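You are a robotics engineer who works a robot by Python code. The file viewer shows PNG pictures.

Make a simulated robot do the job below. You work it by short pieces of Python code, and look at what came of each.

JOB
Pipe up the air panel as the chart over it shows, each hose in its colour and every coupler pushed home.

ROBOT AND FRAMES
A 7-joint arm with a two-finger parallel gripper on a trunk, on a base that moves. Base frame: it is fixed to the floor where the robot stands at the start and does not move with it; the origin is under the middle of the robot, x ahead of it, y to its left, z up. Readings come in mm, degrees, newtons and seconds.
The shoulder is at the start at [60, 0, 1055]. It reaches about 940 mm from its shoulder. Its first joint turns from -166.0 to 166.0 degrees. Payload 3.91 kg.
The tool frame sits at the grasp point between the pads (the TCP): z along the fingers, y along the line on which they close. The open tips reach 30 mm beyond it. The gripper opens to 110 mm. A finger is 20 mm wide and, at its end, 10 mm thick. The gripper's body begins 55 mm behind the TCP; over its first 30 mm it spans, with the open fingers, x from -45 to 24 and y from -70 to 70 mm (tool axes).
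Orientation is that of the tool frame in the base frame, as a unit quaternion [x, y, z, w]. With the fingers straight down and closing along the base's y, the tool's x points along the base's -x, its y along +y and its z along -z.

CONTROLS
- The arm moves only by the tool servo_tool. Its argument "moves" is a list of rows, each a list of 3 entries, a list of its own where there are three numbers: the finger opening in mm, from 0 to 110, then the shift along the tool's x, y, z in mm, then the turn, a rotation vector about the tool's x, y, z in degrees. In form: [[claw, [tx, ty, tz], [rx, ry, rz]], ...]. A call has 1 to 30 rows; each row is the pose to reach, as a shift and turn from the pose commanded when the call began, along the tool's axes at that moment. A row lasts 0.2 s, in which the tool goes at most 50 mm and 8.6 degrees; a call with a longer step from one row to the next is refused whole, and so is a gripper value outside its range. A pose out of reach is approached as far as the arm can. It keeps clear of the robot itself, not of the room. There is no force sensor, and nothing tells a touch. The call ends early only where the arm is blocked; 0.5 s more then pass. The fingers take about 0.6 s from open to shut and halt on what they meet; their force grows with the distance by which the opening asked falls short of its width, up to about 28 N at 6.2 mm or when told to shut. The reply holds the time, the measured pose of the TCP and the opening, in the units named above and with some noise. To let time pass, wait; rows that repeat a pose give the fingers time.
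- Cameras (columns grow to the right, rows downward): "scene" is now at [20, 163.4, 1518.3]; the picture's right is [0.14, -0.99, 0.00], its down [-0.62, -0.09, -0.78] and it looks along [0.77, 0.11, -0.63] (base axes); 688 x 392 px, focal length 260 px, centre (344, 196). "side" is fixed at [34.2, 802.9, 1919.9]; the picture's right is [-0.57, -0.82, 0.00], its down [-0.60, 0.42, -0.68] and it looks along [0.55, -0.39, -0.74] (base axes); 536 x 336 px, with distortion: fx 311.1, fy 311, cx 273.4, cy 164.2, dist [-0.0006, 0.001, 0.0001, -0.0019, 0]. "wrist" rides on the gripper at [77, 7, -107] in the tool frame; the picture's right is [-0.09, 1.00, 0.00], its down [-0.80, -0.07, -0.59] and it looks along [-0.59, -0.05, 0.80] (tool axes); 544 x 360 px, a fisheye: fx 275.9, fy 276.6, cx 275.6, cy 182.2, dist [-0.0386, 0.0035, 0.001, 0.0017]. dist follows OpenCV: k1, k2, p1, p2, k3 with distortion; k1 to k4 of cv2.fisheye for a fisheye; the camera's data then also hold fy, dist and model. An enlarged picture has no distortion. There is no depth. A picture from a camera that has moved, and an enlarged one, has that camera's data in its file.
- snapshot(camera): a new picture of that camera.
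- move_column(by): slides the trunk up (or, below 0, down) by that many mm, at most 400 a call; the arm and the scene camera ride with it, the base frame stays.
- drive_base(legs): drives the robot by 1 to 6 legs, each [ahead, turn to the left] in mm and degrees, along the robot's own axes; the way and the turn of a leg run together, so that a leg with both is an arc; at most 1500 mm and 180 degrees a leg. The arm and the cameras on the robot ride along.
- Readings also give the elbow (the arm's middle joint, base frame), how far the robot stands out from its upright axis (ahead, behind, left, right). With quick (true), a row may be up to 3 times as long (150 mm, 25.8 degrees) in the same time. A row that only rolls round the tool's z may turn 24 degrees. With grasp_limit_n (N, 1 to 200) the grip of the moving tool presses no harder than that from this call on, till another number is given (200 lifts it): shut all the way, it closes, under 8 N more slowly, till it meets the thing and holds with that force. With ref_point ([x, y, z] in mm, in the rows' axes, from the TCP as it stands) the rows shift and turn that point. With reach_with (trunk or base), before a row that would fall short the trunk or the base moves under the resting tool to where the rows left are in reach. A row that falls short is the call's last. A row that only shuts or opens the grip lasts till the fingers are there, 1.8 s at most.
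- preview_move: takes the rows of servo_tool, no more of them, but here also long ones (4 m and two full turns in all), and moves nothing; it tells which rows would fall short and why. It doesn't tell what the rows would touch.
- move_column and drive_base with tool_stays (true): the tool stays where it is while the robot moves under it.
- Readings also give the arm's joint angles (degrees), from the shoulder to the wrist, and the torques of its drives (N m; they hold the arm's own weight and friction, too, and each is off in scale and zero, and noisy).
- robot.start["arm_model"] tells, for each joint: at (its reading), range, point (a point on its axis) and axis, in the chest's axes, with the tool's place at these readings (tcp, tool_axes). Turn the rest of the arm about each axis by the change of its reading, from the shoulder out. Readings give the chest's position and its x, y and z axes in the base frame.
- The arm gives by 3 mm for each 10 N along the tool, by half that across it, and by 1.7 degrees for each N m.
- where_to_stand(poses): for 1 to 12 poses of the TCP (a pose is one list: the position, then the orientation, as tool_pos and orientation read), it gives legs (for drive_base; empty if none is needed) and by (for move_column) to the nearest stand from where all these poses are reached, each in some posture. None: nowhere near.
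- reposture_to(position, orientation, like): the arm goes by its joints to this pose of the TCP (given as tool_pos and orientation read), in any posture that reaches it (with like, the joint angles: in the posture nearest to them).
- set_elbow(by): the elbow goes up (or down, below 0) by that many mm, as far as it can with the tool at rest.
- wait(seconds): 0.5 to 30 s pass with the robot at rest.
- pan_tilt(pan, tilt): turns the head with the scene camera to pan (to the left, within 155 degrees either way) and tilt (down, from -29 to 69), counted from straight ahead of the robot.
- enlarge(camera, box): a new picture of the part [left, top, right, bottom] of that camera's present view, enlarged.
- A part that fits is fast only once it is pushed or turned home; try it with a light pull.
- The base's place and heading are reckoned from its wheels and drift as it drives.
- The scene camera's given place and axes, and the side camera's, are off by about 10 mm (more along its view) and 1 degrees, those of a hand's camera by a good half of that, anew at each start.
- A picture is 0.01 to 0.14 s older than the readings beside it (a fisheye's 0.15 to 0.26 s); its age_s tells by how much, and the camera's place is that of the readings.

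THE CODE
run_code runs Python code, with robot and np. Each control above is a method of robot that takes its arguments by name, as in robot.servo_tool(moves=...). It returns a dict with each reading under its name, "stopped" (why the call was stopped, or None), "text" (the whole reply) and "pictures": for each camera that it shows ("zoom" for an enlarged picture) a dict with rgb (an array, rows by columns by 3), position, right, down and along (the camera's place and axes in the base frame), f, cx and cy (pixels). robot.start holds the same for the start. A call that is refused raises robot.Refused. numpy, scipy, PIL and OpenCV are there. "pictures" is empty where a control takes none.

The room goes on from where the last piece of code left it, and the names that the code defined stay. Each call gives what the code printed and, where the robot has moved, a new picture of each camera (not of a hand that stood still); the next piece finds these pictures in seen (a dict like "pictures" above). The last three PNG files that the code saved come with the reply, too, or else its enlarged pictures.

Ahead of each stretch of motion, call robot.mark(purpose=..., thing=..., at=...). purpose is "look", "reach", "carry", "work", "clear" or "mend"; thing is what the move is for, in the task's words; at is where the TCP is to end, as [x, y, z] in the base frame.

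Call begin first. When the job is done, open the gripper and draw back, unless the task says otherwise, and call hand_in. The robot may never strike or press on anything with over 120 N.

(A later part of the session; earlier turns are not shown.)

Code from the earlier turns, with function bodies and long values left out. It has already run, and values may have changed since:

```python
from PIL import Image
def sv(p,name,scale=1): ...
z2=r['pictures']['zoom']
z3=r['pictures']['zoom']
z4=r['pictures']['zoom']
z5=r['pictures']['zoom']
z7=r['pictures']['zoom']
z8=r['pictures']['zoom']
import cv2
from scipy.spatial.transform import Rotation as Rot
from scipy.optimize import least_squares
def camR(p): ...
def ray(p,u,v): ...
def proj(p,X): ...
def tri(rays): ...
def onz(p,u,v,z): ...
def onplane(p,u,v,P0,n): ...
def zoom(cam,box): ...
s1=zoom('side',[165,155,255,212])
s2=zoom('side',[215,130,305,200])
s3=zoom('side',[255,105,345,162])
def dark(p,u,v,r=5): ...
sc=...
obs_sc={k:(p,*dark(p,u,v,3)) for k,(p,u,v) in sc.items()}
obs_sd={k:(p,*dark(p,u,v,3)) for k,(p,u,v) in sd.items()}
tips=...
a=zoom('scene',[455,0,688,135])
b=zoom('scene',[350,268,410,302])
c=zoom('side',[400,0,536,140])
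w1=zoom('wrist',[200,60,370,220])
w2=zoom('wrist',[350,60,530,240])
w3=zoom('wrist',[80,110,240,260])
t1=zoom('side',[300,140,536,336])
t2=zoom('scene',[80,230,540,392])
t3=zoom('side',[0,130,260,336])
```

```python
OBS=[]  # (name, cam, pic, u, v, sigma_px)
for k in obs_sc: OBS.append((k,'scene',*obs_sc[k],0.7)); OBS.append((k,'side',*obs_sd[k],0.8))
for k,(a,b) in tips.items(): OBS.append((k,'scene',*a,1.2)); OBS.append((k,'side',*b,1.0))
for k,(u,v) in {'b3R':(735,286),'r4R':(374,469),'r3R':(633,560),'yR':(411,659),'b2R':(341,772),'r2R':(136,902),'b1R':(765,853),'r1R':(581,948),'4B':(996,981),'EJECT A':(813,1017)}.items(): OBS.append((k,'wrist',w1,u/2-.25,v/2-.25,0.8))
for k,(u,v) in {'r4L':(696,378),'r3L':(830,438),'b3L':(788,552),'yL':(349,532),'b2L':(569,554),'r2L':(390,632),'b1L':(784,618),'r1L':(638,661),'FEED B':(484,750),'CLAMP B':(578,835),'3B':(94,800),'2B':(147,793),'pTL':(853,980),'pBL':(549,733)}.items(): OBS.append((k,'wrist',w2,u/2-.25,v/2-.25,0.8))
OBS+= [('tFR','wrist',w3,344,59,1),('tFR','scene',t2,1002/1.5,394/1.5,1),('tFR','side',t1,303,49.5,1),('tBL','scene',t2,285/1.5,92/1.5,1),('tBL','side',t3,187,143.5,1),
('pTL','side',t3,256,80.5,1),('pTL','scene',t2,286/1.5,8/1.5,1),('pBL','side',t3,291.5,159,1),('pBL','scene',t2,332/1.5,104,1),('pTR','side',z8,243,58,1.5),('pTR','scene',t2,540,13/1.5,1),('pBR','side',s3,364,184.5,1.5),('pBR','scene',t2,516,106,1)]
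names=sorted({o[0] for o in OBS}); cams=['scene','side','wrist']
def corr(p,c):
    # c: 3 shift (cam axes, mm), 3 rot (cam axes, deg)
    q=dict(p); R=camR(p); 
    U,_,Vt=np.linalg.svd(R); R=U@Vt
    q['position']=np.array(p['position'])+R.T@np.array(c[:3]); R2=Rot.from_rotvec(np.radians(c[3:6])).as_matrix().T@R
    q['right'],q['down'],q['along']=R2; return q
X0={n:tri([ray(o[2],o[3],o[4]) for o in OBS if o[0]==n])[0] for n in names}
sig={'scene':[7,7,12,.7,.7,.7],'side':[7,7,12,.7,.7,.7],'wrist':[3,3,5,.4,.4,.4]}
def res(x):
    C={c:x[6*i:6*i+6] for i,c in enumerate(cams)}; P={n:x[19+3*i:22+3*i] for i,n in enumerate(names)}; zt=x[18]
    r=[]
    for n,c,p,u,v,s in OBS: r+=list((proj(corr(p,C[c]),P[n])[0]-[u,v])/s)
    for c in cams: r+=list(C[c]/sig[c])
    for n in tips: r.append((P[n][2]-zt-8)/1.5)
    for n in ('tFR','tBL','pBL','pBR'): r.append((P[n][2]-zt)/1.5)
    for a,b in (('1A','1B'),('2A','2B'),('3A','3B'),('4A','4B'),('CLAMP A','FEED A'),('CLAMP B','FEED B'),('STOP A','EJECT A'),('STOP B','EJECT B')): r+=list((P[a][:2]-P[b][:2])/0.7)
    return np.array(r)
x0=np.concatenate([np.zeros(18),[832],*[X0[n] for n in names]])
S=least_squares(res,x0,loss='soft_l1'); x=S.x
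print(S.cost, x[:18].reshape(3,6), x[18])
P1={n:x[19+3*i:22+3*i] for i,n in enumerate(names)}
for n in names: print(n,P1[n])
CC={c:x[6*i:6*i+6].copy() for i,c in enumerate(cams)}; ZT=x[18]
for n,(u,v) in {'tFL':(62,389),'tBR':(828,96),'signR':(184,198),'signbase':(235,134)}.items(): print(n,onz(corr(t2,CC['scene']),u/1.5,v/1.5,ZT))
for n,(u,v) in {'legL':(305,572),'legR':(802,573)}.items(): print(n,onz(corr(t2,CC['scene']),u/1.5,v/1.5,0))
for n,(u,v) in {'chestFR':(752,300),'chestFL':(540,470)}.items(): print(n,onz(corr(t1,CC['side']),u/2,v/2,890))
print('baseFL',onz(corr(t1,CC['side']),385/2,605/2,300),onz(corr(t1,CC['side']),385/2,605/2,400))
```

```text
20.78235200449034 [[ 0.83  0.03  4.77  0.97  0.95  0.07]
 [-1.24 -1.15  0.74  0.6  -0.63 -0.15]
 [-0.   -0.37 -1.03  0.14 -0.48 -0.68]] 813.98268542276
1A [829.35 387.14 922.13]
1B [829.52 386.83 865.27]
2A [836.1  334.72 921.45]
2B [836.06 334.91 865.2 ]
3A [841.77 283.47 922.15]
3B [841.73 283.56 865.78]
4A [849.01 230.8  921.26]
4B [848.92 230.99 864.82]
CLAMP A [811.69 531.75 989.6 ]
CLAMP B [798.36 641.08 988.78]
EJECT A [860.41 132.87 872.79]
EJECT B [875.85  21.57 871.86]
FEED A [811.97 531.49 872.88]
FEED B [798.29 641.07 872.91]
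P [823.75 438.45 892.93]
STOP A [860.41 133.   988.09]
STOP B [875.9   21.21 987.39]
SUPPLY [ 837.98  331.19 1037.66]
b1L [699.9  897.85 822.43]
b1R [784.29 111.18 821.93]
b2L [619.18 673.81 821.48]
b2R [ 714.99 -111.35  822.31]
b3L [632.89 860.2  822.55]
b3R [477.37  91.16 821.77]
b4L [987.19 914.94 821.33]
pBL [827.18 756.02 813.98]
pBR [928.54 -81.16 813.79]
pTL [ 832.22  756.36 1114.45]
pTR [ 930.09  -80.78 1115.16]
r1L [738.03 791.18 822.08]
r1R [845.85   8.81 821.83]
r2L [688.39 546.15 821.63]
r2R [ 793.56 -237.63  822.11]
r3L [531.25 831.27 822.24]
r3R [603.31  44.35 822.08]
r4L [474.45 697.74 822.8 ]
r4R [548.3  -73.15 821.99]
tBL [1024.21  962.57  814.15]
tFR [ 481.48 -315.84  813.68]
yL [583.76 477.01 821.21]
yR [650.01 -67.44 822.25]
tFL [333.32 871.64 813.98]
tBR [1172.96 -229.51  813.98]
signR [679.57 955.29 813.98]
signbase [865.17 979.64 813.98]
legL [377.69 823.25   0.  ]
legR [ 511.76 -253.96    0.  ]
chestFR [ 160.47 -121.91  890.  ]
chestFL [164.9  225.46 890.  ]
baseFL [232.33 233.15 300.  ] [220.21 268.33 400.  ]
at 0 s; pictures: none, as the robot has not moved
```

```python
import time
yaw=np.arctan2(P1['STOP B'][0]-P1['CLAMP B'][0],P1['CLAMP B'][1]-P1['STOP B'][1]); print(np.degrees(yaw))
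O=np.array([407.4,277.9,0]); N=np.array([np.cos(yaw),np.sin(yaw),0]); L=np.array([-np.sin(yaw),np.cos(yaw),0]); UP=np.array([0,0,1.])
def toT(X): X=np.array(X,float)-O; return np.array([X@N,X@L,X[2]])
def frT(d,l,z): return O+d*N+l*L+z*UP
for n in names: print(n,toT(P1[n]))
def Rtool(head_deg,pitch=28,roll=0):
    # head: base heading of the coupler's tip; pitch: fingers lean toward the tip; roll about coupler axis
    h=np.radians(head_deg); a=np.array([np.cos(h),np.sin(h),0]); p=np.radians(pitch)
    z=np.sin(p)*a-np.cos(p)*UP; xx=-np.cos(p)*a-np.sin(p)*UP; y=np.cross(z,xx)
    return Rot.from_rotvec(a*np.radians(roll)).as_matrix()@np.stack([xx,y,z],1)
def pose(p,R): return [float(v) for v in p]+[float(v) for v in Rot.from_matrix(R).as_quat()]
Y=np.degrees(yaw)
for nm,g,R in (('L vert',frT(654,520,822),Rtool(Y+90,0)),('L lean',frT(654,520,822),Rtool(Y+90,0,22)),('R vert',frT(654,-170,822),Rtool(Y-90,0)),('R 28',frT(654,-170,822),Rtool(Y-90,28))):
    print(nm,R[:,2]); 
    try: print(robot.where_to_stand(poses=[pose(g-22*R[:,2],R)])['text'])
    except Exception as e: print(e)
ps=corr(robot.start['pictures']['side'],CC['side'])
for n,(u,v) in {'orange1':(446,53),'orange2':(437,63),'orange3':(490,92),'shelf':(393,87),'mach':(437,47),'drum':(330,52),'backleg':(256,62),'backleg2':(129,167)}.items(): print(n,toT(onz(ps,u,v,0)))
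pc=corr(robot.start['pictures']['scene'],CC['scene'])
for n,(u,v) in {'shelf':(578,194),'shelf2':(633,241),'drum':(565,173),'backleg':(447,172)}.items(): print(n,toT(onz(pc,u,v,0)))
```

```text
7.130196663543306
1A [432.25  56.02 922.13]
1B [432.37  55.7  865.27]
2A [432.44   3.17 921.45]
2B [432.42   3.36 865.2 ]
3A [431.7  -48.39 922.15]
3B [431.67 -48.3  865.78]
4A [ 432.35 -101.55  921.26]
4B [ 432.29 -101.35  864.82]
CLAMP A [432.67 201.7  989.6 ]
CLAMP B [433.02 311.84 988.78]
EJECT A [ 431.51 -200.14  872.79]
EJECT B [ 433.01 -312.49  871.86]
FEED A [432.92 201.41 872.88]
FEED B [432.94 311.84 872.91]
P [433.06 107.63 892.93]
STOP A [ 431.52 -200.01  988.09]
STOP B [ 433.02 -312.86  987.39]
SUPPLY [ 433.87   -0.57 1037.66]
b1L [367.19 578.85 822.43]
b1R [ 353.28 -212.21  821.93]
b2L [259.29 366.56 821.48]
b2R [ 256.89 -424.42  822.31]
b3L [296.03 549.81 822.55]
b3R [  46.25 -193.98  821.77]
b4L [654.38 560.15 821.33]
pBL [475.88 422.32 813.98]
pBR [ 472.54 -420.97  813.79]
pTL [ 480.92  422.03 1114.45]
pTR [ 474.13 -420.79 1115.16]
r1L [391.79 468.27 822.08]
r1R [ 401.65 -321.43  821.83]
r2L [312.12 231.3  821.63]
r2R [ 319.19 -559.48  822.11]
r3L [191.58 533.72 822.24]
r3R [ 165.4  -256.06  822.08]
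r4L [118.65 408.28 822.8 ]
r4R [  96.23 -365.82  821.99]
tBL [697.02 602.81 814.15]
tFR [  -0.2  -598.35  813.68]
yL [199.71 175.68 821.21]
yR [ 197.87 -372.79  822.25]
L vert [ 0.  0. -1.]
legs: [[0.0, 45.0], [636.4, 0.0], [0.0, -45.0]]
by: 100.0
L lean [-0.37 -0.05 -0.93]
legs: None
by: None
R vert [ 0.  0. -1.]
legs: [[0.0, 9.5], [456.2, 0.0], [0.0, -9.5]]
by: 100.0
R 28 [ 0.06 -0.47 -0.88]
legs: [[0.0, 18.4], [474.3, 0.0], [0.0, -18.4]]
by: 100.0
orange1 [ 1029.07 -3535.14     0.  ]
orange2 [  978.9  -3217.56     0.  ]
orange3 [  284.31 -3066.25     0.  ]
shelf [ 1039.43 -2373.76     0.  ]
mach [ 1187.21 -3600.96     0.  ]
drum [ 2034.23 -2464.41     0.  ]
backleg [ 2473.29 -1601.93     0.  ]
backleg2 [1837.32  303.19    0.  ]
shelf [ 1598.8  -2353.77     0.  ]
shelf2 [  992.82 -2355.23     0.  ]
drum [ 1973.43 -2480.11     0.  ]
backleg [ 1976.66 -1198.39     0.  ]
at 0 s; pictures: scene, wrist, side
```

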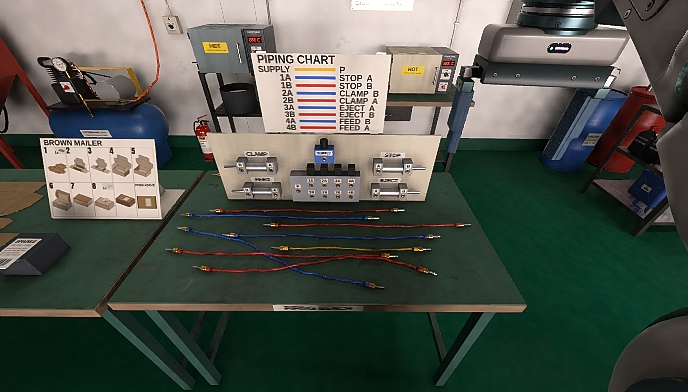

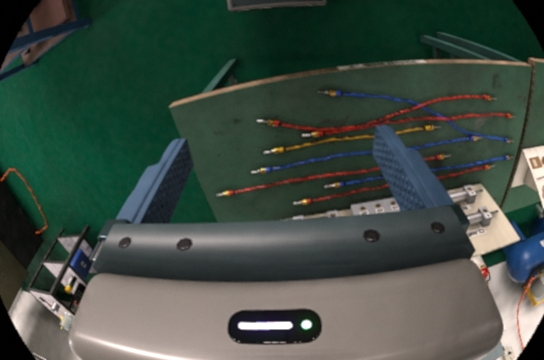

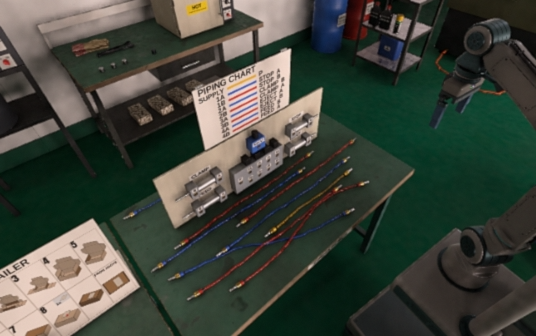

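```python
AM=robot.start['arm_model']; q0=np.array(AM['at']); AP=np.array(AM['point']); AA=np.array(AM['axis']); AA/=np.linalg.norm(AA,axis=1)[:,None]
RNG=np.array(AM['range']); T0p=np.array(AM['tcp']); T0R=np.array(AM['tool_axes']).T
def fk(q):
    R=np.eye(3); t=np.zeros(3); pts=[]
    for i in range(7):
        pts.append(R@AP[i]+t)
        Ri=Rot.from_rotvec(AA[i]*np.radians(q[i]-q0[i])).as_matrix()
        t=R@(AP[i]-Ri@AP[i])+t; R=R@Ri
    return R@T0p+t,R@T0R,np.array(pts)
def ik(p,R,qi,w=0.02):
    def f(q):
        a,b,pts=fk(q); return np.concatenate([a-p,200*Rot.from_matrix(b@R.T).as_rotvec(),[w*q[2]],0.001*(q-qi)])
    s=least_squares(f,np.clip(qi,RNG[:,0]+.1,RNG[:,1]-.1),bounds=(RNG[:,0],RNG[:,1])); return s.x,np.linalg.norm(s.fun[:6])
PIT=28
def test(d,l,zs):
    ch=frT(d,l,zs); Rc=Rot.from_euler('z',yaw).as_matrix()
    for n in ['FEED B','CLAMP B','2B','4A','SUPPLY','EJECT B','r1L','r1R','b1L','b1R','r2L','r2R','b2L','b2R','b3L','b3R','r3L','r3R','r4L','r4R','yL','yR']:
        hd=Y if n[0] not in 'rby' else (Y+90 if n[-1]=='L' else Y-90)
        R=Rtool(hd,PIT); a=np.array([np.cos(np.radians(hd)),np.sin(np.radians(hd)),0])
        g=P1[n]-a*(42 if n[0] in 'rby' else 12); p=g-27*R[:,2]
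        pl=Rc.T@(p-ch); az=np.degrees(np.arctan2(pl[1],pl[0]-60))
        q,e=ik(pl,Rc.T@R,np.array([-az,40,0,80,0,50,0.])); print(n,q.round(0),round(e,1))
test(-265,10,950)
```

```text
FEED B [-30.  40.  -0.  79. -22.  38.  45.] 0.0
CLAMP B [-30.  35.  -0.  68. -17.  53.  38.] 0.0
2B [ 1. 30.  0. 99.  1. 23. -1.] 0.0
4A [ 12.  27.   0.  93.  11.  33. -20.] 0.0
SUPPLY [ 1. 21.  0. 84.  1. 48. -2.] 0.0
EJECT B [ 32.  42.   0.  76.  23.  40. -46.] 0.0
r1L [-27.  56.   0.  58.  30.  57. -77.] 0.0
r1R [ 16.  49.  -0.  71. -33.  56.  91.] 0.0
b1L [-36.  65.   0.  39.  26.  61. -64.] 0.0
b1R [  7.  39.  -0.  90. -36.  52. 106.] 0.0
r2L [  -8.   34.    0.  100.   38.   49. -109.] 0.0
r2R [ 39.  56.  -0.  58. -28.  51.  66.] 0.0
b2L [-24.  33.   0. 103.  42.  40. -98.] 0.0
b2R [ 31.  37.  -0.  95. -39.  39.  87.] 0.0
b3L [-38.  49.   0.  71.  31.  46. -71.] 0.0
b3R [  5.   6.  -7. 147. -52.  34. 124.] 9.4
r3L [-43.  37.   0.  95.  37.  34. -76.] 0.0
r3R [ 17.  19.  -0. 127. -50.  36. 115.] 0.0
r4L [-37.  21.   0. 123.  53.  28. -99.] 0.0
r4R [ 37.  18.  -0. 129. -57.  27. 104.] 0.0
yL [  -2.   21.    0.  124.   43.   43. -122.] 0.0
yR [ 30.  28.  -0. 112. -46.  34.  97.] 0.0
at 0 s; pictures: none, as the robot has not moved
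```

```python
LOG=[]
def brief(r):
    print({k:r[k] for k in ('stopped','clock','tool_pos','orientation','gripper_width','joint angles','robot x, y, heading','chest position') if k in r})
robot.mark(purpose='reach',thing='stand in front of the air panel',at=[float(v) for v in frT(72,10,1293)])
r=robot.drive_base(legs=[[0,82],[132,0],[190,-75]]); brief(r)
r=robot.move_column(by=-100); brief(r); last=r
print(toT([*r['robot x, y, heading'][:2],0]))
```

```text
{'stopped': None, 'clock': 8.0, 'tool_pos': [481.6, 302.5, 1391.8], 'orientation': [-0.064, 0.998, 0.001, -0.001], 'gripper_width': 110.1, 'joint angles': [30.1, -12.1, 21.9, 79.7, 4.9, 111.6, -6.8], 'robot x, y, heading': [148.0, 255.6, 7.5], 'chest position': [145.7, 257.5, 1054.6]}
{'stopped': None, 'clock': 9.8, 'tool_pos': [481.2, 301.4, 1293.4], 'orientation': [-0.064, 0.998, 0.001, -0.001], 'gripper_width': 110.1, 'joint angles': [30.1, -12.3, 21.8, 80.1, 4.9, 111.3, -6.9], 'robot x, y, heading': [148.0, 255.6, 7.5], 'chest position': [146.8, 256.7, 957.5]}
[-260.16   10.07    0.  ]
at 10 s; pictures: scene, wrist, side
```

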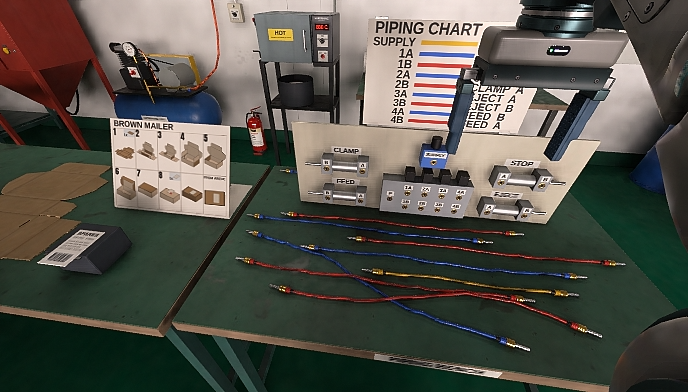

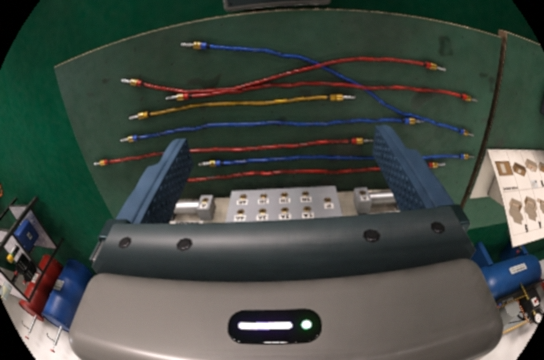

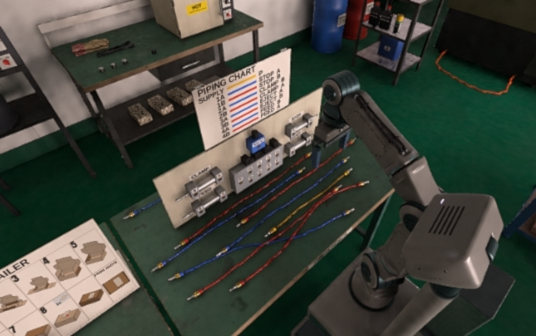

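```python
for i in range(4):
    r=robot.snapshot(camera='wrist'); p=r['pictures']['wrist']; print(r.get('tool_pos'),r.get('orientation'),p['position'],p['along'].round(4).tolist())
print(r.keys())
PORTS=list(sc.keys())
def zoom_at(cam,X,half_mm,base=None,cc=None):
    p=base if base is not None else robot.snapshot(camera=cam)['pictures'][cam]
    pc=corr(p,(cc or CC)[cam]); uv=proj(pc,X)[0]; d=np.linalg.norm(np.array(X)-pc['position'])
    h=max(half_mm/d*p['f'],8); H,W=p['rgb'].shape[:2]
    box=[max(0,uv[0]-h),max(0,uv[1]-h),min(W,uv[0]+h),min(H,uv[1]+h)]
    return zoom(cam,box)
e1=zoom('scene',[300,140,430,214]); e2=zoom('scene',[415,150,545,224]); 
e3=zoom('wrist',[170,170,390,230])
sv(e1,'a1.png',1.5); sv(e2,'a2.png',1.5); sv(e3,'a3.png',2)
print(e3['rgb'].shape,e3['f'])
```

```text
None None [ 403.1  299.3 1399.9] [0.5931, 0.0241, -0.8047]
None None [ 403.1  299.3 1399.9] [0.5931, 0.0241, -0.8047]
None None [ 403.1  299.3 1399.9] [0.5931, 0.0241, -0.8047]
None None [ 403.1  299.3 1399.9] [0.5931, 0.0241, -0.8047]
dict_keys(['stopped', 'text', 'taken', 'pictures'])
(544, 544, 3) 633.1
at 10 s; pictures: a1.png, a2.png, a3.png
```

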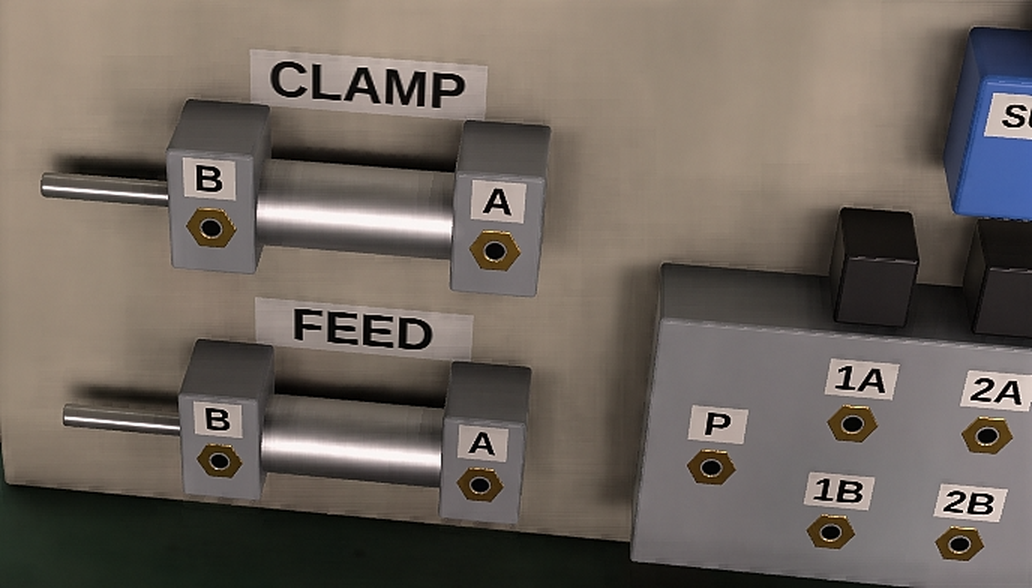

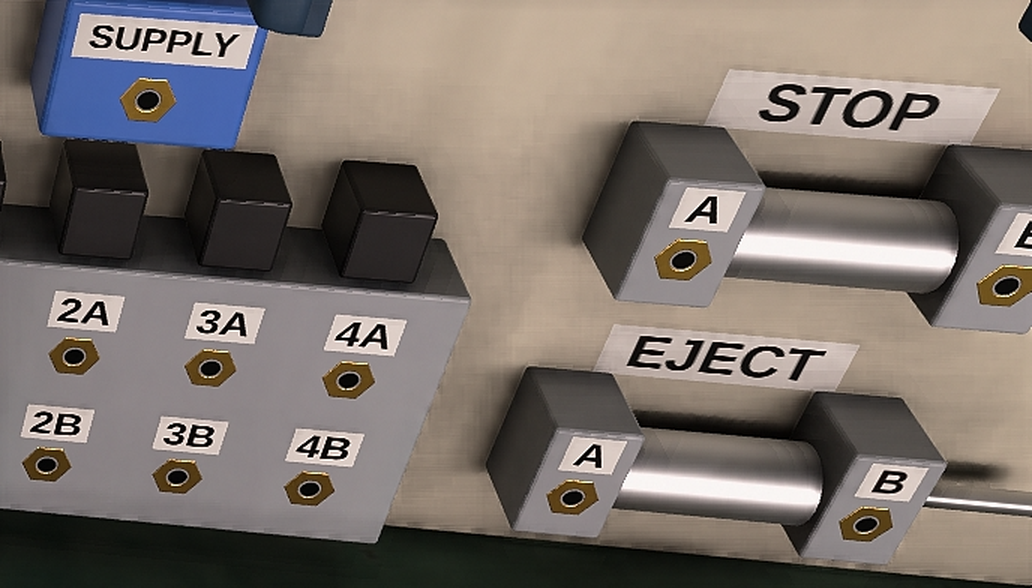

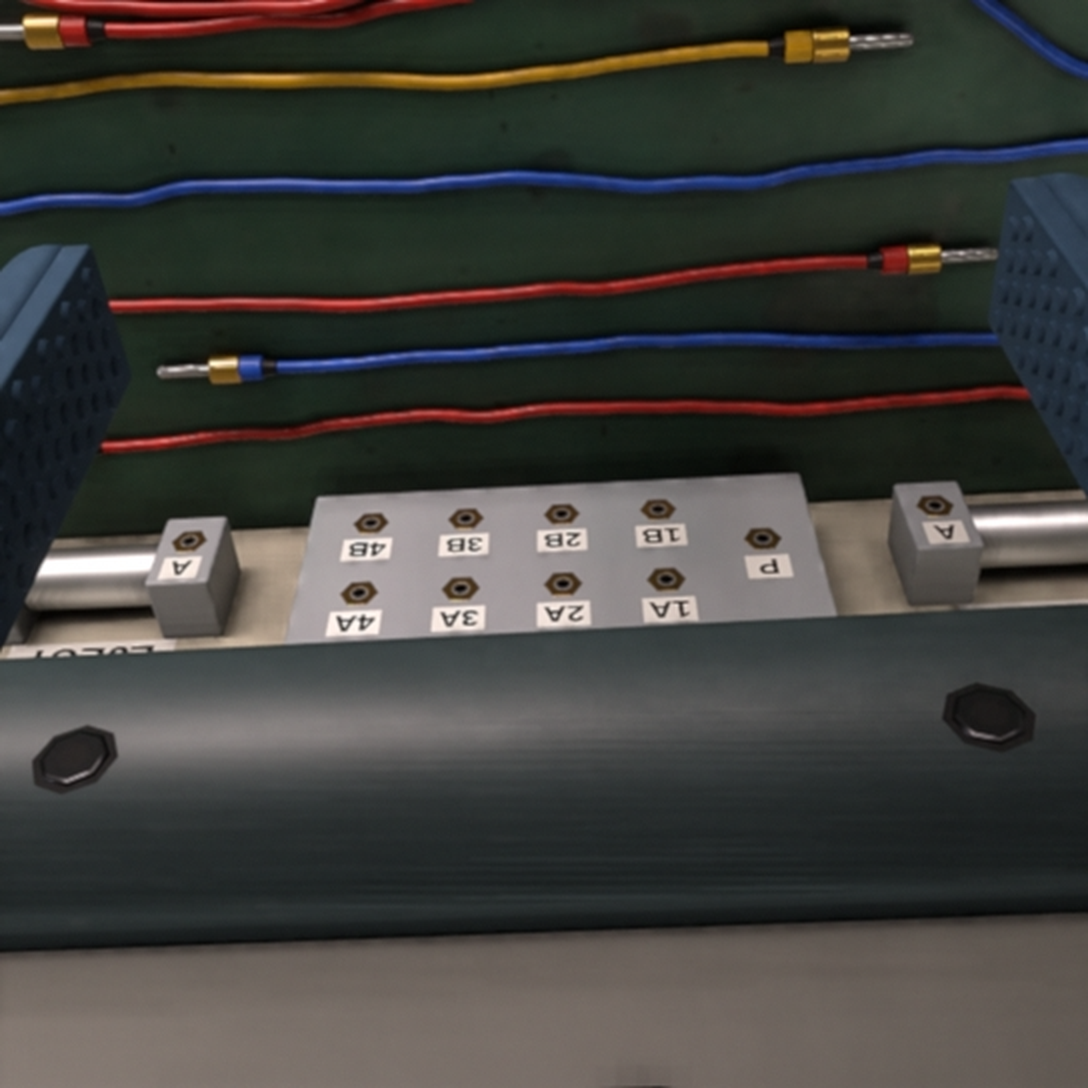

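```python
from scipy import ndimage as ndi
def rectify(p,P0,ex,ey,hx,hy,res):
    xs=np.arange(-hx,hx+1e-6,res); ys=np.arange(-hy,hy+1e-6,res)
    G=P0+xs[None,:,None]*ex+ys[:,None,None]*ey
    uv=proj(p,G.reshape(-1,3)).reshape(len(ys),len(xs),2).astype(np.float32)
    im=cv2.remap(np.ascontiguousarray(p['rgb']).astype(np.uint8),uv[...,0],uv[...,1],cv2.INTER_CUBIC,borderMode=cv2.BORDER_CONSTANT,borderValue=(255,0,255))
    return im,xs,ys
def find_port(p,pc,X,search=12,res=0.2,ret=False):
    # p raw picture, pc corrected camera; returns pixel, score
    im,xs,ys=rectify(pc,X,-L,-UP,search+8,search+8,res)
    g=im.astype(np.float32).mean(2); 
    k=int(7/res); yy,xx=np.mgrid[-k:k+1,-k:k+1]*res; rr=np.hypot(xx,yy)
    sm=lambda t:np.clip(t/0.8+.5,0,1)
    T=(0.05+0.95*sm(rr-3.7)-0.5*sm(rr-5.3)).astype(np.float32)
    m=cv2.matchTemplate(g,T,cv2.TM_CCOEFF_NORMED)
    # brass surround
    br=((im[...,0].astype(np.float32)-im[...,2])/(g+10)); ring=((rr>5.8)&(rr<7)).astype(np.float32); b=cv2.matchTemplate(br.astype(np.float32),ring/ring.sum(),cv2.TM_CCORR)
    m2=m*(b>0.3); j,i=np.unravel_index(np.argmax(m2),m.shape)
    if not(0<j<m.shape[0]-1 and 0<i<m.shape[1]-1): return None,0
    di=.5*(m[j,i-1]-m[j,i+1])/(m[j,i-1]-2*m[j,i]+m[j,i+1]); dj=.5*(m[j-1,i]-m[j+1,i])/(m[j-1,i]-2*m[j,i]+m[j+1,i])
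    Xf=X-L*(xs[0]+(i+k+di)*res)-UP*(ys[0]+(j+k+dj)*res)
    if ret: return proj(pc,Xf)[0],float(m2[j,i]),im,Xf
    return proj(pc,Xf)[0],float(m2[j,i])
def inside(p,X,m=10):
    uv=proj(p,X)[0]; H,W=p['rgb'].shape[:2]; return m<uv[0]<W-m and m<uv[1]<H-m and (np.array(X)-p['position'])@p['along']>0
e4=zoom('scene',[470,150,580,224])
ims=[]
for nm,p,cam in (('e1',e1,'scene'),('e2',e2,'scene'),('e4',e4,'scene'),('e3',e3,'wrist')):
    pc=corr(p,CC[cam])
    for k in PORTS:
        if inside(pc,P1[k]):
            o=find_port(p,pc,P1[k],ret=True)
            if o[0] is not None: print(nm,k,o[0],round(o[1],2),toT(o[3])-toT(P1[k])); ims.append(o[2])
Image.fromarray(np.vstack([np.hstack(ims[i*6:i*6+6]) for i in range(3)])).save('a1.png')
```

```text
e1 CLAMP B [140.27 151.76] 0.73 [ 0.   -0.82  1.4 ]
e1 CLAMP A [329.54 167.01] 0.75 [ 0.   -1.1   0.29]
e1 FEED B [145.91 307.1 ] 0.69 [ 0.  -0.7  1.8]
e1 FEED A [319.59 323.05] 0.72 [ 0.   -0.67  1.21]
e1 P [473.75 311.43] 0.72 [ 0.   -0.43  0.71]
e1 1A [567.92 282.39] 0.75 [ 0.   -1.06  0.05]
e1 1B [553.33 354.53] 0.72 [ 0.   -0.69  0.46]
e1 2A [657.67 290.28] 0.73 [ 0.   -0.61  0.26]
e1 2B [639.35 362.51] 0.72 [-0.   -0.76  0.17]
e2 2A [ 49.01 237.34] 0.73 [-0.   -0.64  0.22]
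e2 2B [ 30.7  309.58] 0.71 [ 0.   -0.8   0.12]
e2 SUPPLY [98.18 66.73] 0.79 [ 0.   -0.43 -0.1 ]
e2 3A [139.93 245.29] 0.74 [ 0.   -1.28 -0.22]
e2 3B [117.79 317.64] 0.72 [-0.   -1.34 -0.16]
e2 4A [231.98 253.33] 0.75 [-0.   -0.8  -0.09]
e2 4B [205.86 325.78] 0.72 [ 0.   -0.94  0.  ]
e2 STOP A [455.1  173.18] 0.78 [-0.   -1.88  0.64]
e2 STOP B [670.66 190.53] 0.74 [ 0.   -1.27 -0.13]
e2 EJECT A [381.25 331.54] 0.74 [ 0.   -1.7   0.17]
e2 EJECT B [576.98 349.5 ] 0.74 [ 0.   -1.63 -0.76]
e4 STOP A [216.81 173.16] 0.77 [-0.   -1.86  0.68]
e4 STOP B [432.66 190.52] 0.76 [-0.   -1.3  -0.08]
e4 EJECT A [142.91 331.67] 0.74 [ 0.   -1.69  0.2 ]
e4 EJECT B [338.81 349.62] 0.74 [ 0.   -1.6  -0.71]
e3 FEED A [467.02 252.18] 0.52 [ 0.    0.17 -3.53]
e3 P [380.86 268.61] 0.53 [ 0.    0.2  -3.96]
e3 1A [332.68 289.04] 0.56 [ 0.   -0.81 -4.12]
e3 1B [328.59 254.1 ] 0.54 [ 0.   -0.46 -4.15]
e3 2A [281.04 291.32] 0.57 [ 0.   -0.48 -4.01]
e3 2B [280.28 256.41] 0.54 [ 0.   -0.77 -4.48]
e3 3A [229.82 293.71] 0.56 [ 0.   -1.43 -4.05]
e3 3B [232.43 258.63] 0.52 [-0.   -1.64 -4.61]
e3 4A [179.06 295.94] 0.57 [-0.   -1.07 -4.25]
e3 4B [185.03 260.95] 0.48 [ 0.   -1.32 -4.66]
e3 EJECT A [ 94.09 270.  ] 0.53 [-0.   -2.64 -4.08]
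at 10 s; pictures: a1.png
```

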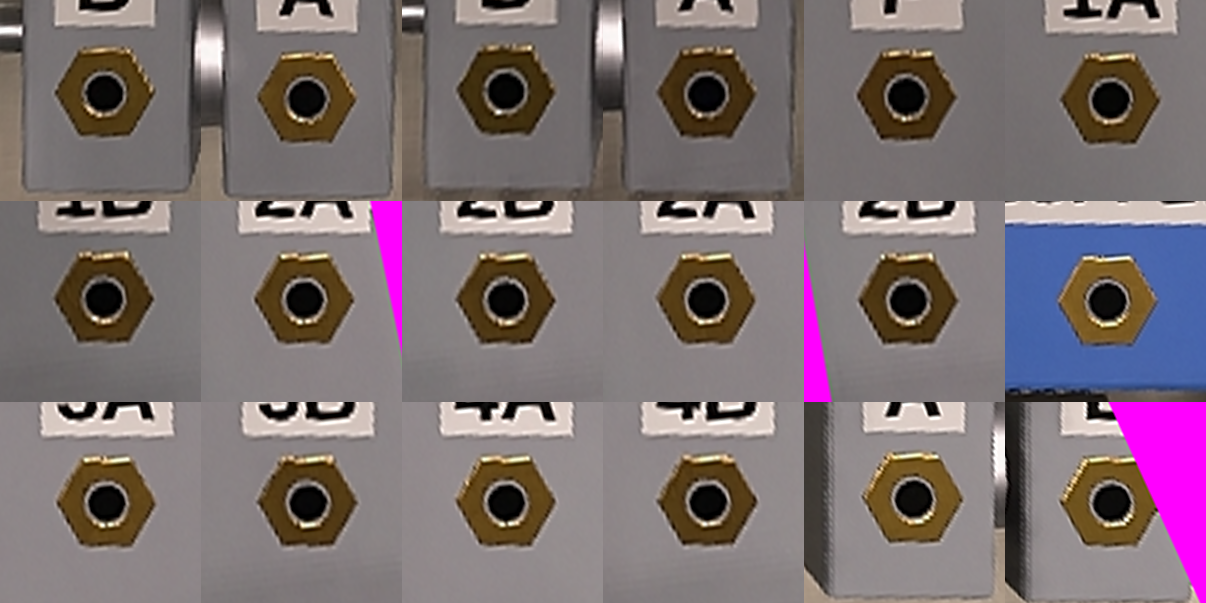

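```python
from PIL import ImageDraw
def grid_draw(im,xs_l,ys_d,step=100):
    I=Image.fromarray(im); D=ImageDraw.Draw(I,'RGBA')
    for l in np.arange(np.ceil(min(xs_l)/step)*step,max(xs_l),step):
        i=np.interp(-l,-xs_l,np.arange(len(xs_l))); D.line([(i,0),(i,im.shape[0])],fill=(255,255,255,50)); D.text((i+2,2),str(int(l)),fill=(255,255,0,255))
    for d in np.arange(np.ceil(min(ys_d)/step)*step,max(ys_d),step):
        j=np.interp(-d,-ys_d,np.arange(len(ys_d))); D.line([(0,j),(im.shape[1],j)],fill=(255,255,255,50)); D.text((2,j+2),str(int(d)),fill=(255,255,0,255))
    return I
def topview(cam='scene',name='top.png',d=(-30,470),l=(-620,620),res=1.0,nt=3,z=None):
    z=ZT+6 if z is None else z
    base=robot.snapshot(camera=cam)['pictures'][cam]; pc=corr(base,CC[cam]); H,W=base['rgb'].shape[:2]
    c=frT(np.mean(d),np.mean(l),z); hx=(l[1]-l[0])/2; hy=(d[1]-d[0])/2
    im,xs,ys=rectify(pc,c,-L,-N,hx,hy,res)
    ed=np.linspace(l[0],l[1],nt+1)
    for a,b in zip(ed[:-1],ed[1:]):
        uv=proj(pc,[frT(dd,ll,z) for dd in d for ll in (a,b)]); lo=np.maximum(uv.min(0),0); hi=np.minimum(uv.max(0),[W,H])
        if (hi-lo).min()<10: continue
        p=zoom(cam,[*lo,*hi]); t,_,_=rectify(corr(p,CC[cam]),c,-L,-N,hx,hy,res)
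        m=~((t[...,0]>200)&(t[...,1]<90)&(t[...,2]>200)); m=ndi.binary_erosion(m,iterations=6,border_value=1); im[m]=t[m]
    im=(255*(im/255.)**0.75).astype(np.uint8)
    grid_draw(im,np.mean(l)-xs,np.mean(d)-ys).save(name)
topview('scene','a1.png'); topview('wrist','a2.png',nt=2)
```

```text
at 10 s; pictures: a1.png, a2.png
```

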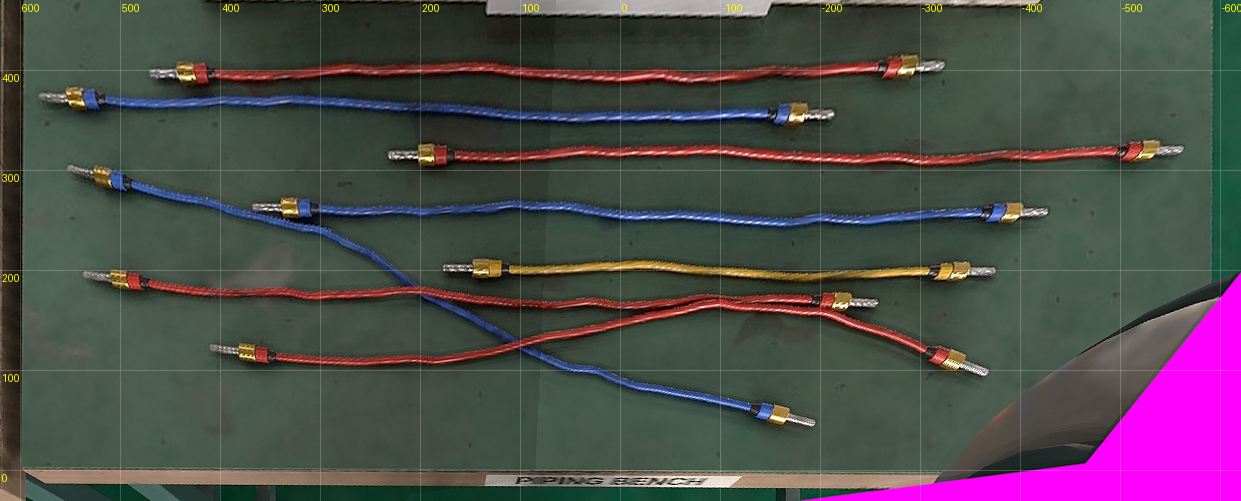

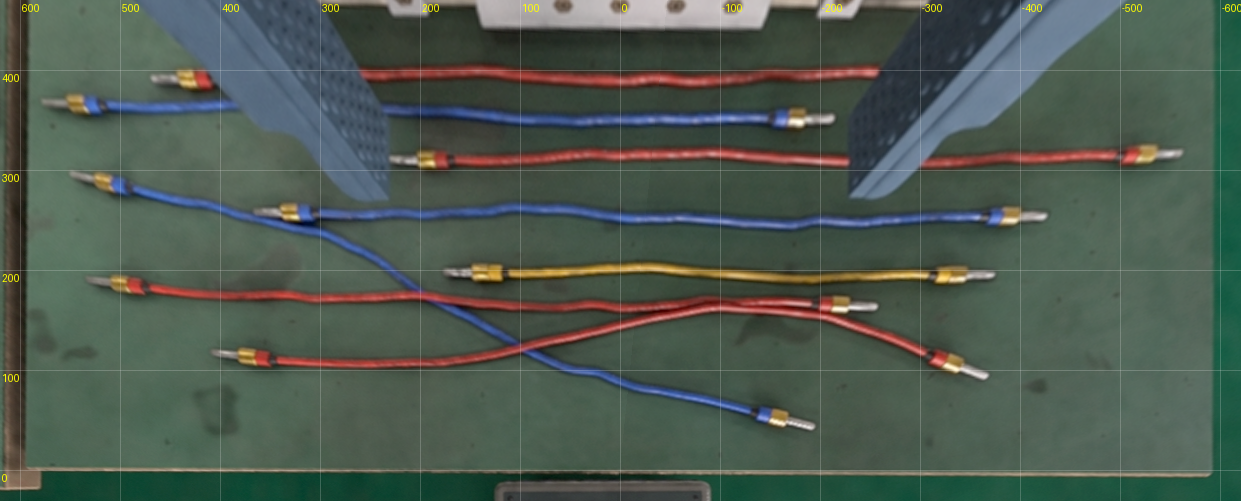

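```python
g1=zoom_at('wrist',frT(165,-130,820),110); sv(g1,'a1.png',1.5)
g2=zoom_at('wrist',frT(46,-160,822),45); sv(g2,'a2.png',1.5); print(g2['f'])
pc=corr(g2,CC['wrist'])
```

```text
2029.4
at 10 s; pictures: a1.png, a2.png
```

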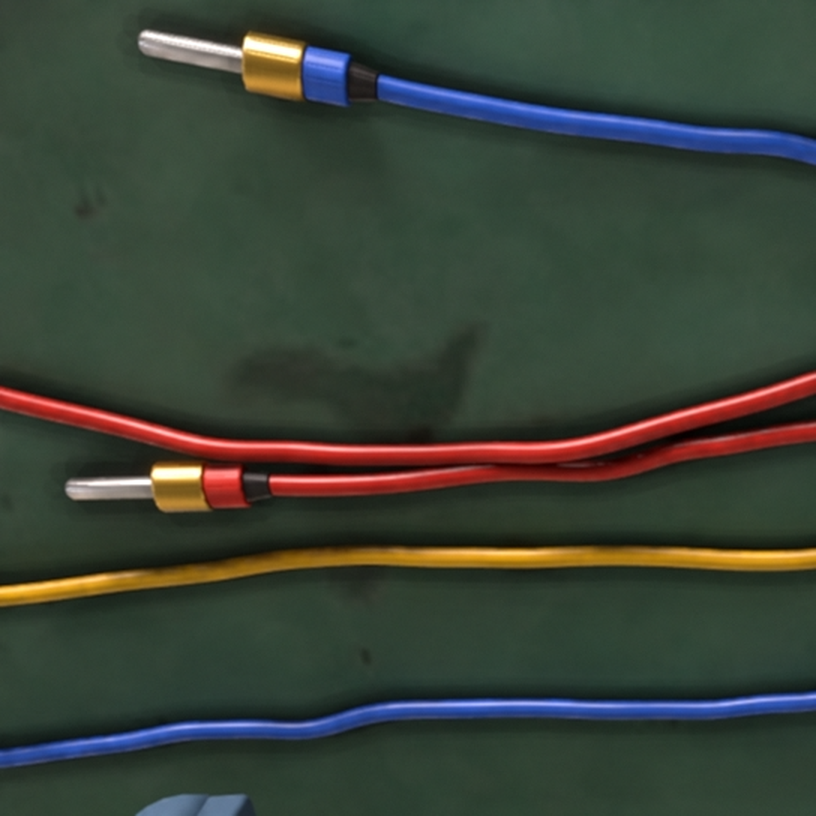

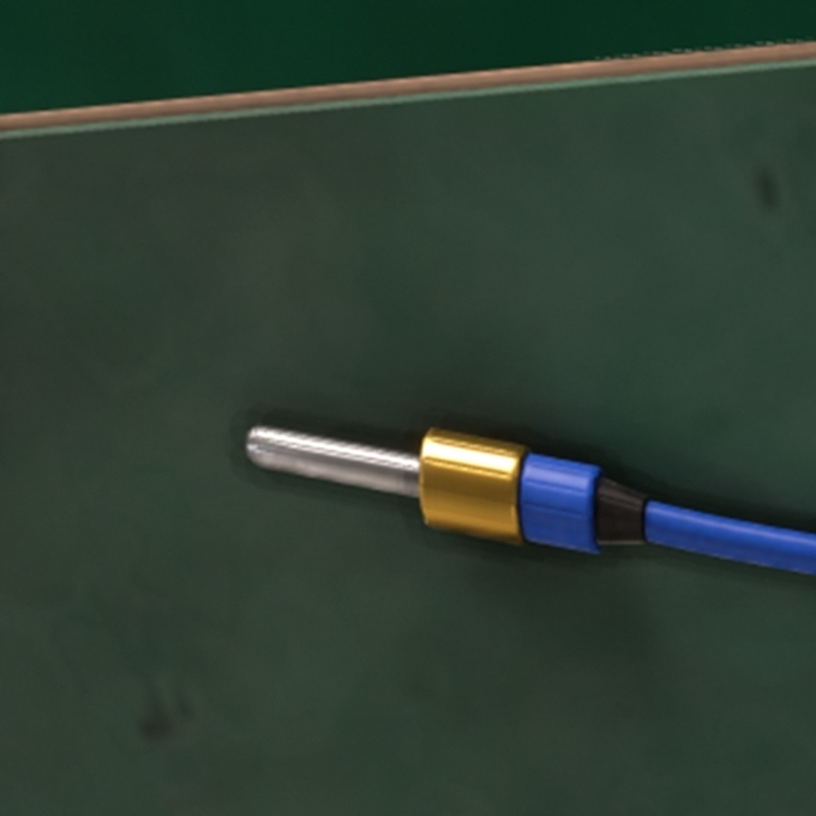

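```python
DIM=dict(rn=3.4,s1=28.,rb=8.,s2=44.,rs=7.3,s3=56.,s4=64.)
def feat(p):
    im=cv2.GaussianBlur(np.array(p['rgb']).astype(np.float32),(0,0),0.8); s=im.sum(2)+25
    return np.dstack([4*im[...,0]/s,4*im[...,2]/s,0.6*np.log(np.minimum(s,380))])
def cpl_edges(tip,a,C,D=None):
    D=D or DIM; v=C-(tip-35*a); v=v-a*(v@a); dist=np.linalg.norm(v); v/=dist; w=np.cross(a,v); pts=[];nrm=[];tag=[]
    for r,sa,sb,n,tg in ((D['rn'],3,D['s1']-3,10,'n'),(D['rb'],D['s1']+1.5,D['s2']-1.5,8,'b'),(D['rs'],D['s2']+2,D['s3']-1.5,5,'s')):
        c=r/dist
        for s in np.linspace(sa,sb,n):
            for sg in (1,-1):
                e=sg*np.sqrt(1-c*c)*w+c*v; pts.append(tip-s*a+r*e); nrm.append((a,e)); tag.append(tg)
    behind=(C-(tip-35*a))@a<0
    for r,s,tg,sg in ((D['rb'],D['s1'],'f',1),(D['rb'] if not behind else D['rs'],D['s2'],'r',-1),(D['rs'],D['s3'],'e',-1)):
        for t in np.radians(np.linspace(-60,60,9)):
            e=np.cos(t)*v+np.sin(t)*w; pts.append(tip-s*a+r*e); nrm.append((np.cross(a,e),sg*a)); tag.append(tg)
    # rounded tip
    vv=(C-tip)/np.linalg.norm(C-tip); ap=a-vv*(a@vv); ap/=np.linalg.norm(ap)
    for t in np.radians([-20,-10,0,10,20]):
        e=np.cos(t)*ap+np.sin(t)*w; pts.append(tip-D['rn']*a+(D['rn']+0.3)*e); nrm.append((np.cross(vv,e),e)); tag.append('t')
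    return np.array(pts),np.array(nrm),np.array(tag)
def dirv(h,e): h,e=np.radians([h,e]); return np.array([np.cos(h)*np.cos(e),np.sin(h)*np.cos(e),np.sin(e)])
def fit_cpl(pcs,c,h,e=0,sz=0.5,se=1.0,z0=None,e0=0,wins=(5,3,2,1.2,0.8),dims=False,use='nbsfret',prior=None):
    # c: brass centre (s=36); pcs: corrected pictures
    Fs=[feat(p) for p in pcs]; keys=list(DIM)[:6]
    x=np.array([*c,h,e]+([DIM[k] for k in keys] if dims else []),float); z0=c[2] if z0 is None else z0; xi=x.copy()
    def model(x,p):
        D=dict(DIM); 
        if dims: D.update(zip(keys,x[5:]))
        a=dirv(x[3],x[4]); return cpl_edges(x[:3]+36*a,a,p['position'],D)
    for w in wins:
        M=[]
        for p,F in zip(pcs,Fs):
            pts,nr,tag=model(x,p); uv=proj(p,pts); t=proj(p,pts+nr[:,0])-uv; n=np.stack([-t[:,1],t[:,0]],1); n/=np.linalg.norm(n,axis=1)[:,None]
            ppm=np.linalg.norm(proj(p,x[:3]+p['right'])-proj(p,x[:3])); k=np.linspace(-1,1,41)*max(w*ppm,1.5); dl=max(0.9,0.35*ppm)
            def samp(o):
                q=(uv[:,None,:]+n[:,None,:]*(k+o)[None,:,None]).astype(np.float32); return cv2.remap(F,q[...,0],q[...,1],cv2.INTER_LINEAR,borderMode=cv2.BORDER_REPLICATE)
            g=np.linalg.norm(samp(dl)-samp(-dl),axis=2); gw=g*np.exp(-.5*(k/k[-1])**2); j=gw.argmax(1); st=g[np.arange(len(j)),j]
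            wt=np.clip(st/0.4,0,1)*np.isin(tag,list(use))*(j>0)*(j<40)
            M.append((uv+n*k[j][:,None],n,wt,max(0.7,0.25*ppm)))
        def f(x):
            r=[]
            for p,(tg,n,wt,s) in zip(pcs,M): r.append(wt*((proj(p,model(x,p)[0])-tg)*n).sum(1)/s)
            r.append([(x[2]-z0)/sz*.3,(x[4]-e0)/se*.3]); r.append((x-xi)*0.01)
            if prior: r.append(prior(x))
            return np.concatenate(r)
        s=least_squares(f,x,loss='cauchy'); x=s.x
    return x,float(np.mean(np.abs(s.fun)<1))
def draw_cpl(p,x,scale=2,half=48,size=500):
    a=dirv(x[3],x[4]); pts,_,_=cpl_edges(x[:3]+36*a,a,p['position']); uv=proj(p,pts)
    c=proj(p,x[:3]+5*a)[0]; ppm=np.linalg.norm(proj(p,x[:3]+p['right'])-proj(p,x[:3])); sc_=size/(2*half*ppm)
    A=np.array([[sc_,0,size/2-sc_*c[0]],[0,sc_,size/2-sc_*c[1]]]); im=cv2.warpAffine(np.array(p['rgb']).astype(np.uint8),A,(size,size),flags=cv2.INTER_CUBIC)
    for u in uv@A[:,:2].T+A[:,2]: cv2.circle(im,(int(u[0]*16),int(u[1]*16)),20,(0,255,0),-1,cv2.LINE_AA,4)
    return im
pc=corr(g2,CC['wrist'])
c=onz(pc,472/1.5,487/1.5,ZT+8); t=onz(pc,248/1.5,443/1.5,ZT+8); h=np.degrees(np.arctan2(*(t-c)[[1,0]]))
x,q=fit_cpl([pc],c,h,dims=True,sz=.01,se=.1); print(x,q)
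x,q=fit_cpl([pc],c,h,sz=.01,se=.1); print(x,q)
Image.fromarray(draw_cpl(pc,x,size=900,half=42)).save('a1.png')
```

```text
code17:12: RuntimeWarning: invalid value encountered in sqrt
  e=sg*np.sqrt(1-c*c)*w+c*v; pts.append(tip-s*a+r*e); nrm.append((a,e)); tag.append(tg)
[479.07 128.06 821.98 -96.89  -0.01   3.17  29.89   7.46  46.05   6.74  58.65] 1.0
[479.63 129.28 821.98 -98.81   7.93] 0.7411764705882353
at 10 s; pictures: a1.png
```

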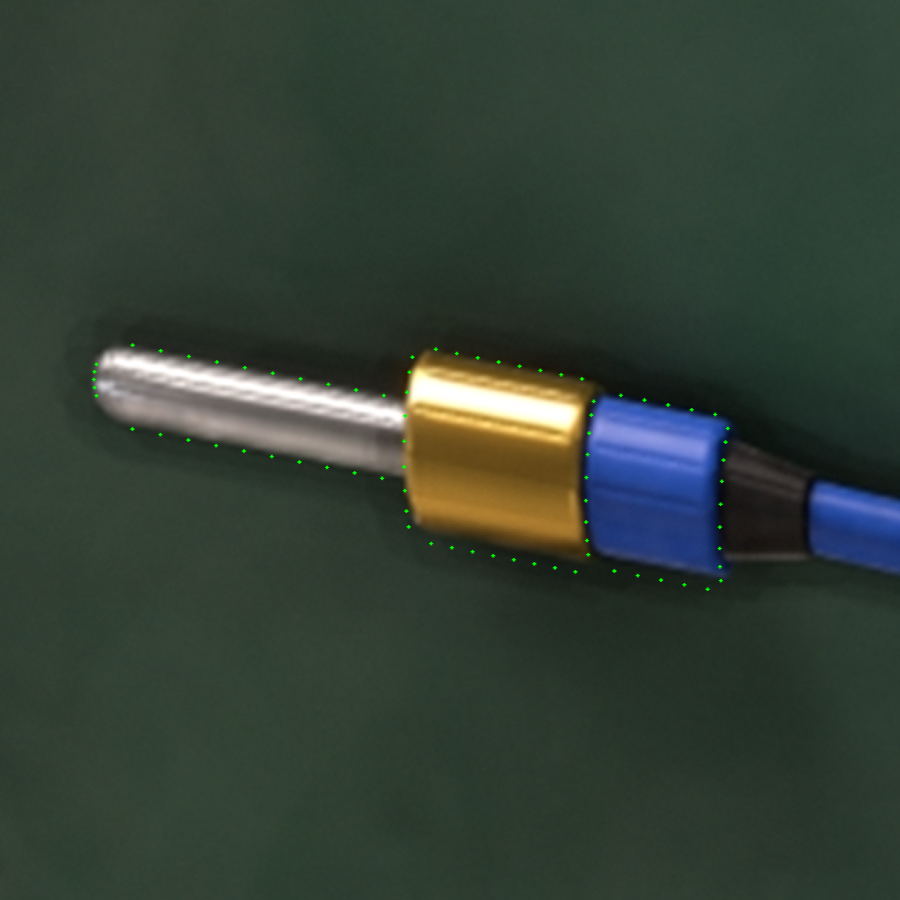

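```python
DIM.update(rn=3.15,s1=30.,rb=7.45,s2=46.,rs=6.72,s3=58.5)
RB=7.5
HD={k:(Y+90 if k[-1]=='L' else Y-90) for k in tips}
HD.update(b3L=Y+75,r3L=Y+79,r4L=Y+82,r4R=Y-113,b3R=Y-104,r3R=Y-93,b2L=Y+88)
PICS=[]; BO=[]   # pictures: dict(p,cam,stand,grp); obs: (name,pic index,u,v,sigma)
def addpic(p,cam,stand):
    key=(cam,stand,tuple(np.round(p['position'],1)),tuple(np.round(p['along'],4)))
    PICS.append(dict(p={k:v for k,v in p.items() if k!='rgb'},cam=cam,stand=stand,grp=key)); return len(PICS)-1
ST={0:np.zeros(3),1:np.zeros(3)}
def stand_corr(q,s):
    Rz=Rot.from_euler('z',s[2],degrees=True).as_matrix(); q=dict(q); c=np.array([148,256,0.])
    q['position']=c+Rz@(q['position']-c)+[s[0],s[1],0]
    for k in ('right','down','along'): q[k]=Rz@q[k]
    return q
STAND=1
def cor(p,cam,stand=None):
    stand=STAND if stand is None else stand
    return stand_corr(corr(p,CC[cam]),ST[0 if cam=='side' else stand])
def add_ports(p,cam,stand,keys=None,search=6,thr=0.45,verbose=False):
    pc=cor(p,cam,stand); i=addpic(p,cam,stand); out={}
    for k in keys or PORTS:
        if inside(pc,P1[k],12):
            o=find_port(p,pc,P1[k],search=search,ret=True)
            if o[0] is not None and o[1]>thr:
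                ppm=pc['f']/np.linalg.norm(P1[k]-pc['position']); BO.append((k,i,*o[0],max(0.3,0.12*ppm))); out[k]=(round(o[1],2),(toT(o[3])-toT(P1[k]))[1:].round(2))
    if verbose: print(out)
    return out
for p,cam,s in ((z2,'scene',0),(z3,'scene',0),(s1,'side',0),(s2,'side',0),(s3,'side',0),(z7,'side',0),(w1,'wrist',0),(w2,'wrist',0),(e1,'scene',1),(e2,'scene',1),(e3,'wrist',1)):
    o=add_ports(p,cam,s,search=7,thr=0.35); print(cam,s,len(o))
CP={k:np.array([*(P1[k]-36*dirv(HD[k],0))[:2],ZT+RB,HD[k],0]) for k in tips}
def add_cpl(p,cam,stand,k,name=None,wins=(7,5,3,2,1.2,0.8)):
    pc=cor(p,cam,stand); x,q=fit_cpl([pc],CP[k][:3],CP[k][3],sz=.01,se=.1,wins=wins)
    ok=q>0.85 and np.linalg.norm(x[:2]-CP[k][:2])<8 and abs(x[3]-CP[k][3])<8
    if ok:
        i=addpic(p,cam,stand); ppm=pc['f']/np.linalg.norm(x[:3]-pc['position']); BO.append((name or 'c_'+k,i,*proj(pc,x[:3])[0],max(0.4,0.2*ppm)))
    return x,q,ok
import warnings; warnings.filterwarnings('ignore')
bs={c:robot.snapshot(camera=c)['pictures'][c] for c in cams}
for k in ['r4L','r4R','r3L','r3R','b3L','b3R','yL','yR','b2R','r2R','b1L','b1R']:
    out=[]
    for cam in cams:
        p=zoom_at(cam,CP[k][:3],55,bs[cam]); x,q,ok=add_cpl(p,cam,1,k); out.append((cam,toT(x[:3])[:2].round(1),round(x[3]-Y,1),round(q,2),ok))
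    for p in (w1,w2):
        if inside(cor(p,'wrist',0),CP[k][:3],25): x,q,ok=add_cpl(p,'wrist',0,k); out.append(('w0',toT(x[:3])[:2].round(1),round(q,2),ok))
    for p in (z4,z5):
        if inside(cor(p,'scene',0),CP[k][:3],25): x,q,ok=add_cpl(p,'scene',0,k); out.append(('s0',toT(x[:3])[:2].round(1),round(q,2),ok))
    print(k,' | '.join(' '.join(str(t) for t in o) for o in out))
```

```text
scene 0 12
scene 0 13
side 0 6
side 0 15
side 0 6
side 0 2
wrist 0 2
wrist 0 0
scene 1 9
scene 1 11
wrist 1 11
r4L scene [116.7 372.8] 83.3 0.92 True | side [114.8 372.8] 82.5 0.92 True | wrist [113.8 371.9] 83.4 0.85 False | w0 [113.6 371.5] 0.94 True | s0 [115.  372.5] 0.94 True
r4R scene [ 108.6 -331.5] -111.5 0.8 False | side [ 110. -332.] -111.2 0.82 False | wrist [ 107.  -331.1] -111.1 0.86 True | w0 [ 109.2 -333. ] 0.93 True | s0 [ 110.  -332.5] 0.99 True
r3L scene [189.4 498.8] 83.2 0.8 False | side [187.  499.3] 82.8 0.98 True | wrist [186.3 497.2] 82.6 0.86 True | w0 [185.5 496.3] 0.89 True | s0 [187.  498.7] 0.89 True
r3R scene [ 167.4 -219.3] -93.5 0.8 False | side [ 168.3 -219.3] -93.4 0.78 False | wrist [ 165.5 -219.1] -93.1 0.85 False | w0 [ 168.6 -220.8] 0.92 True | s0 [ 168.6 -219.8] 0.99 True
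b3L scene [291.3 515. ] 77.7 0.86 True | side [288.8 515.6] 76.7 0.87 True | wrist [288.1 513.4] 77.3 0.86 True | w0 [287.1 513.4] 0.92 True | s0 [289.1 515.4] 0.96 True
b3R scene [  54.4 -158. ] -104.2 1.0 True | side [  55.2 -158.8] -104.1 0.94 True | wrist [  52.5 -157.8] -104.1 0.99 True | w0 [  54.3 -159.6] 0.96 True | s0 [  55.3 -159. ] 1.0 True
yL scene [200.5 141.5] 89.3 0.89 True | side [199.9 141.8] 89.6 0.92 True | wrist [197.9 141.1] 89.5 0.89 True | w0 [198.5 139.4] 0.98 True | s0 [199.8 140.8] 0.96 True
yR scene [ 197.3 -335.9] -90.9 0.94 True | side [ 198.9 -335.8] -90.5 0.92 True | wrist [ 195.5 -335.5] -90.6 0.86 True | w0 [ 198.5 -337.5] 0.87 True | s0 [ 198.9 -336.6] 0.95 True
b2R scene [ 255.8 -388.1] -90.8 0.94 True | side [ 257.7 -387.9] -90.3 0.87 True | wrist [ 254.1 -387.6] -90.3 0.88 True | w0 [ 257.2 -388.8] 0.92 True | s0 [ 257.4 -388. ] 0.98 True
r2R scene [ 317.1 -522.4] -90.2 0.89 True | side [ 319.8 -522.5] -89.3 0.87 True | wrist [ 315.6 -522.2] -89.3 0.88 True | w0 [ 319.1 -523.7] 0.89 True | s0 [ 319.3 -522.6] 0.94 True
b1L scene [369.4 542.5] 89.3 0.81 False | side [366.8 543.5] 88.4 0.92 True | wrist [365.9 540.5] 89.1 0.86 True | w0 [365.7 541. ] 0.96 True | s0 [367.1 543. ] 0.95 True
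b1R scene [ 354.  -176.3] -91.9 0.95 True | side [ 354.8 -175.2] -91.7 0.93 True | wrist [ 351.8 -175.6] -91.1 0.93 True | w0 [ 354.4 -176.7] 0.92 True | s0 [ 355.  -175.8] 1.0 True
at 10 s; pictures: 086_zoom.png, 087_zoom.png, 088_zoom.png
```

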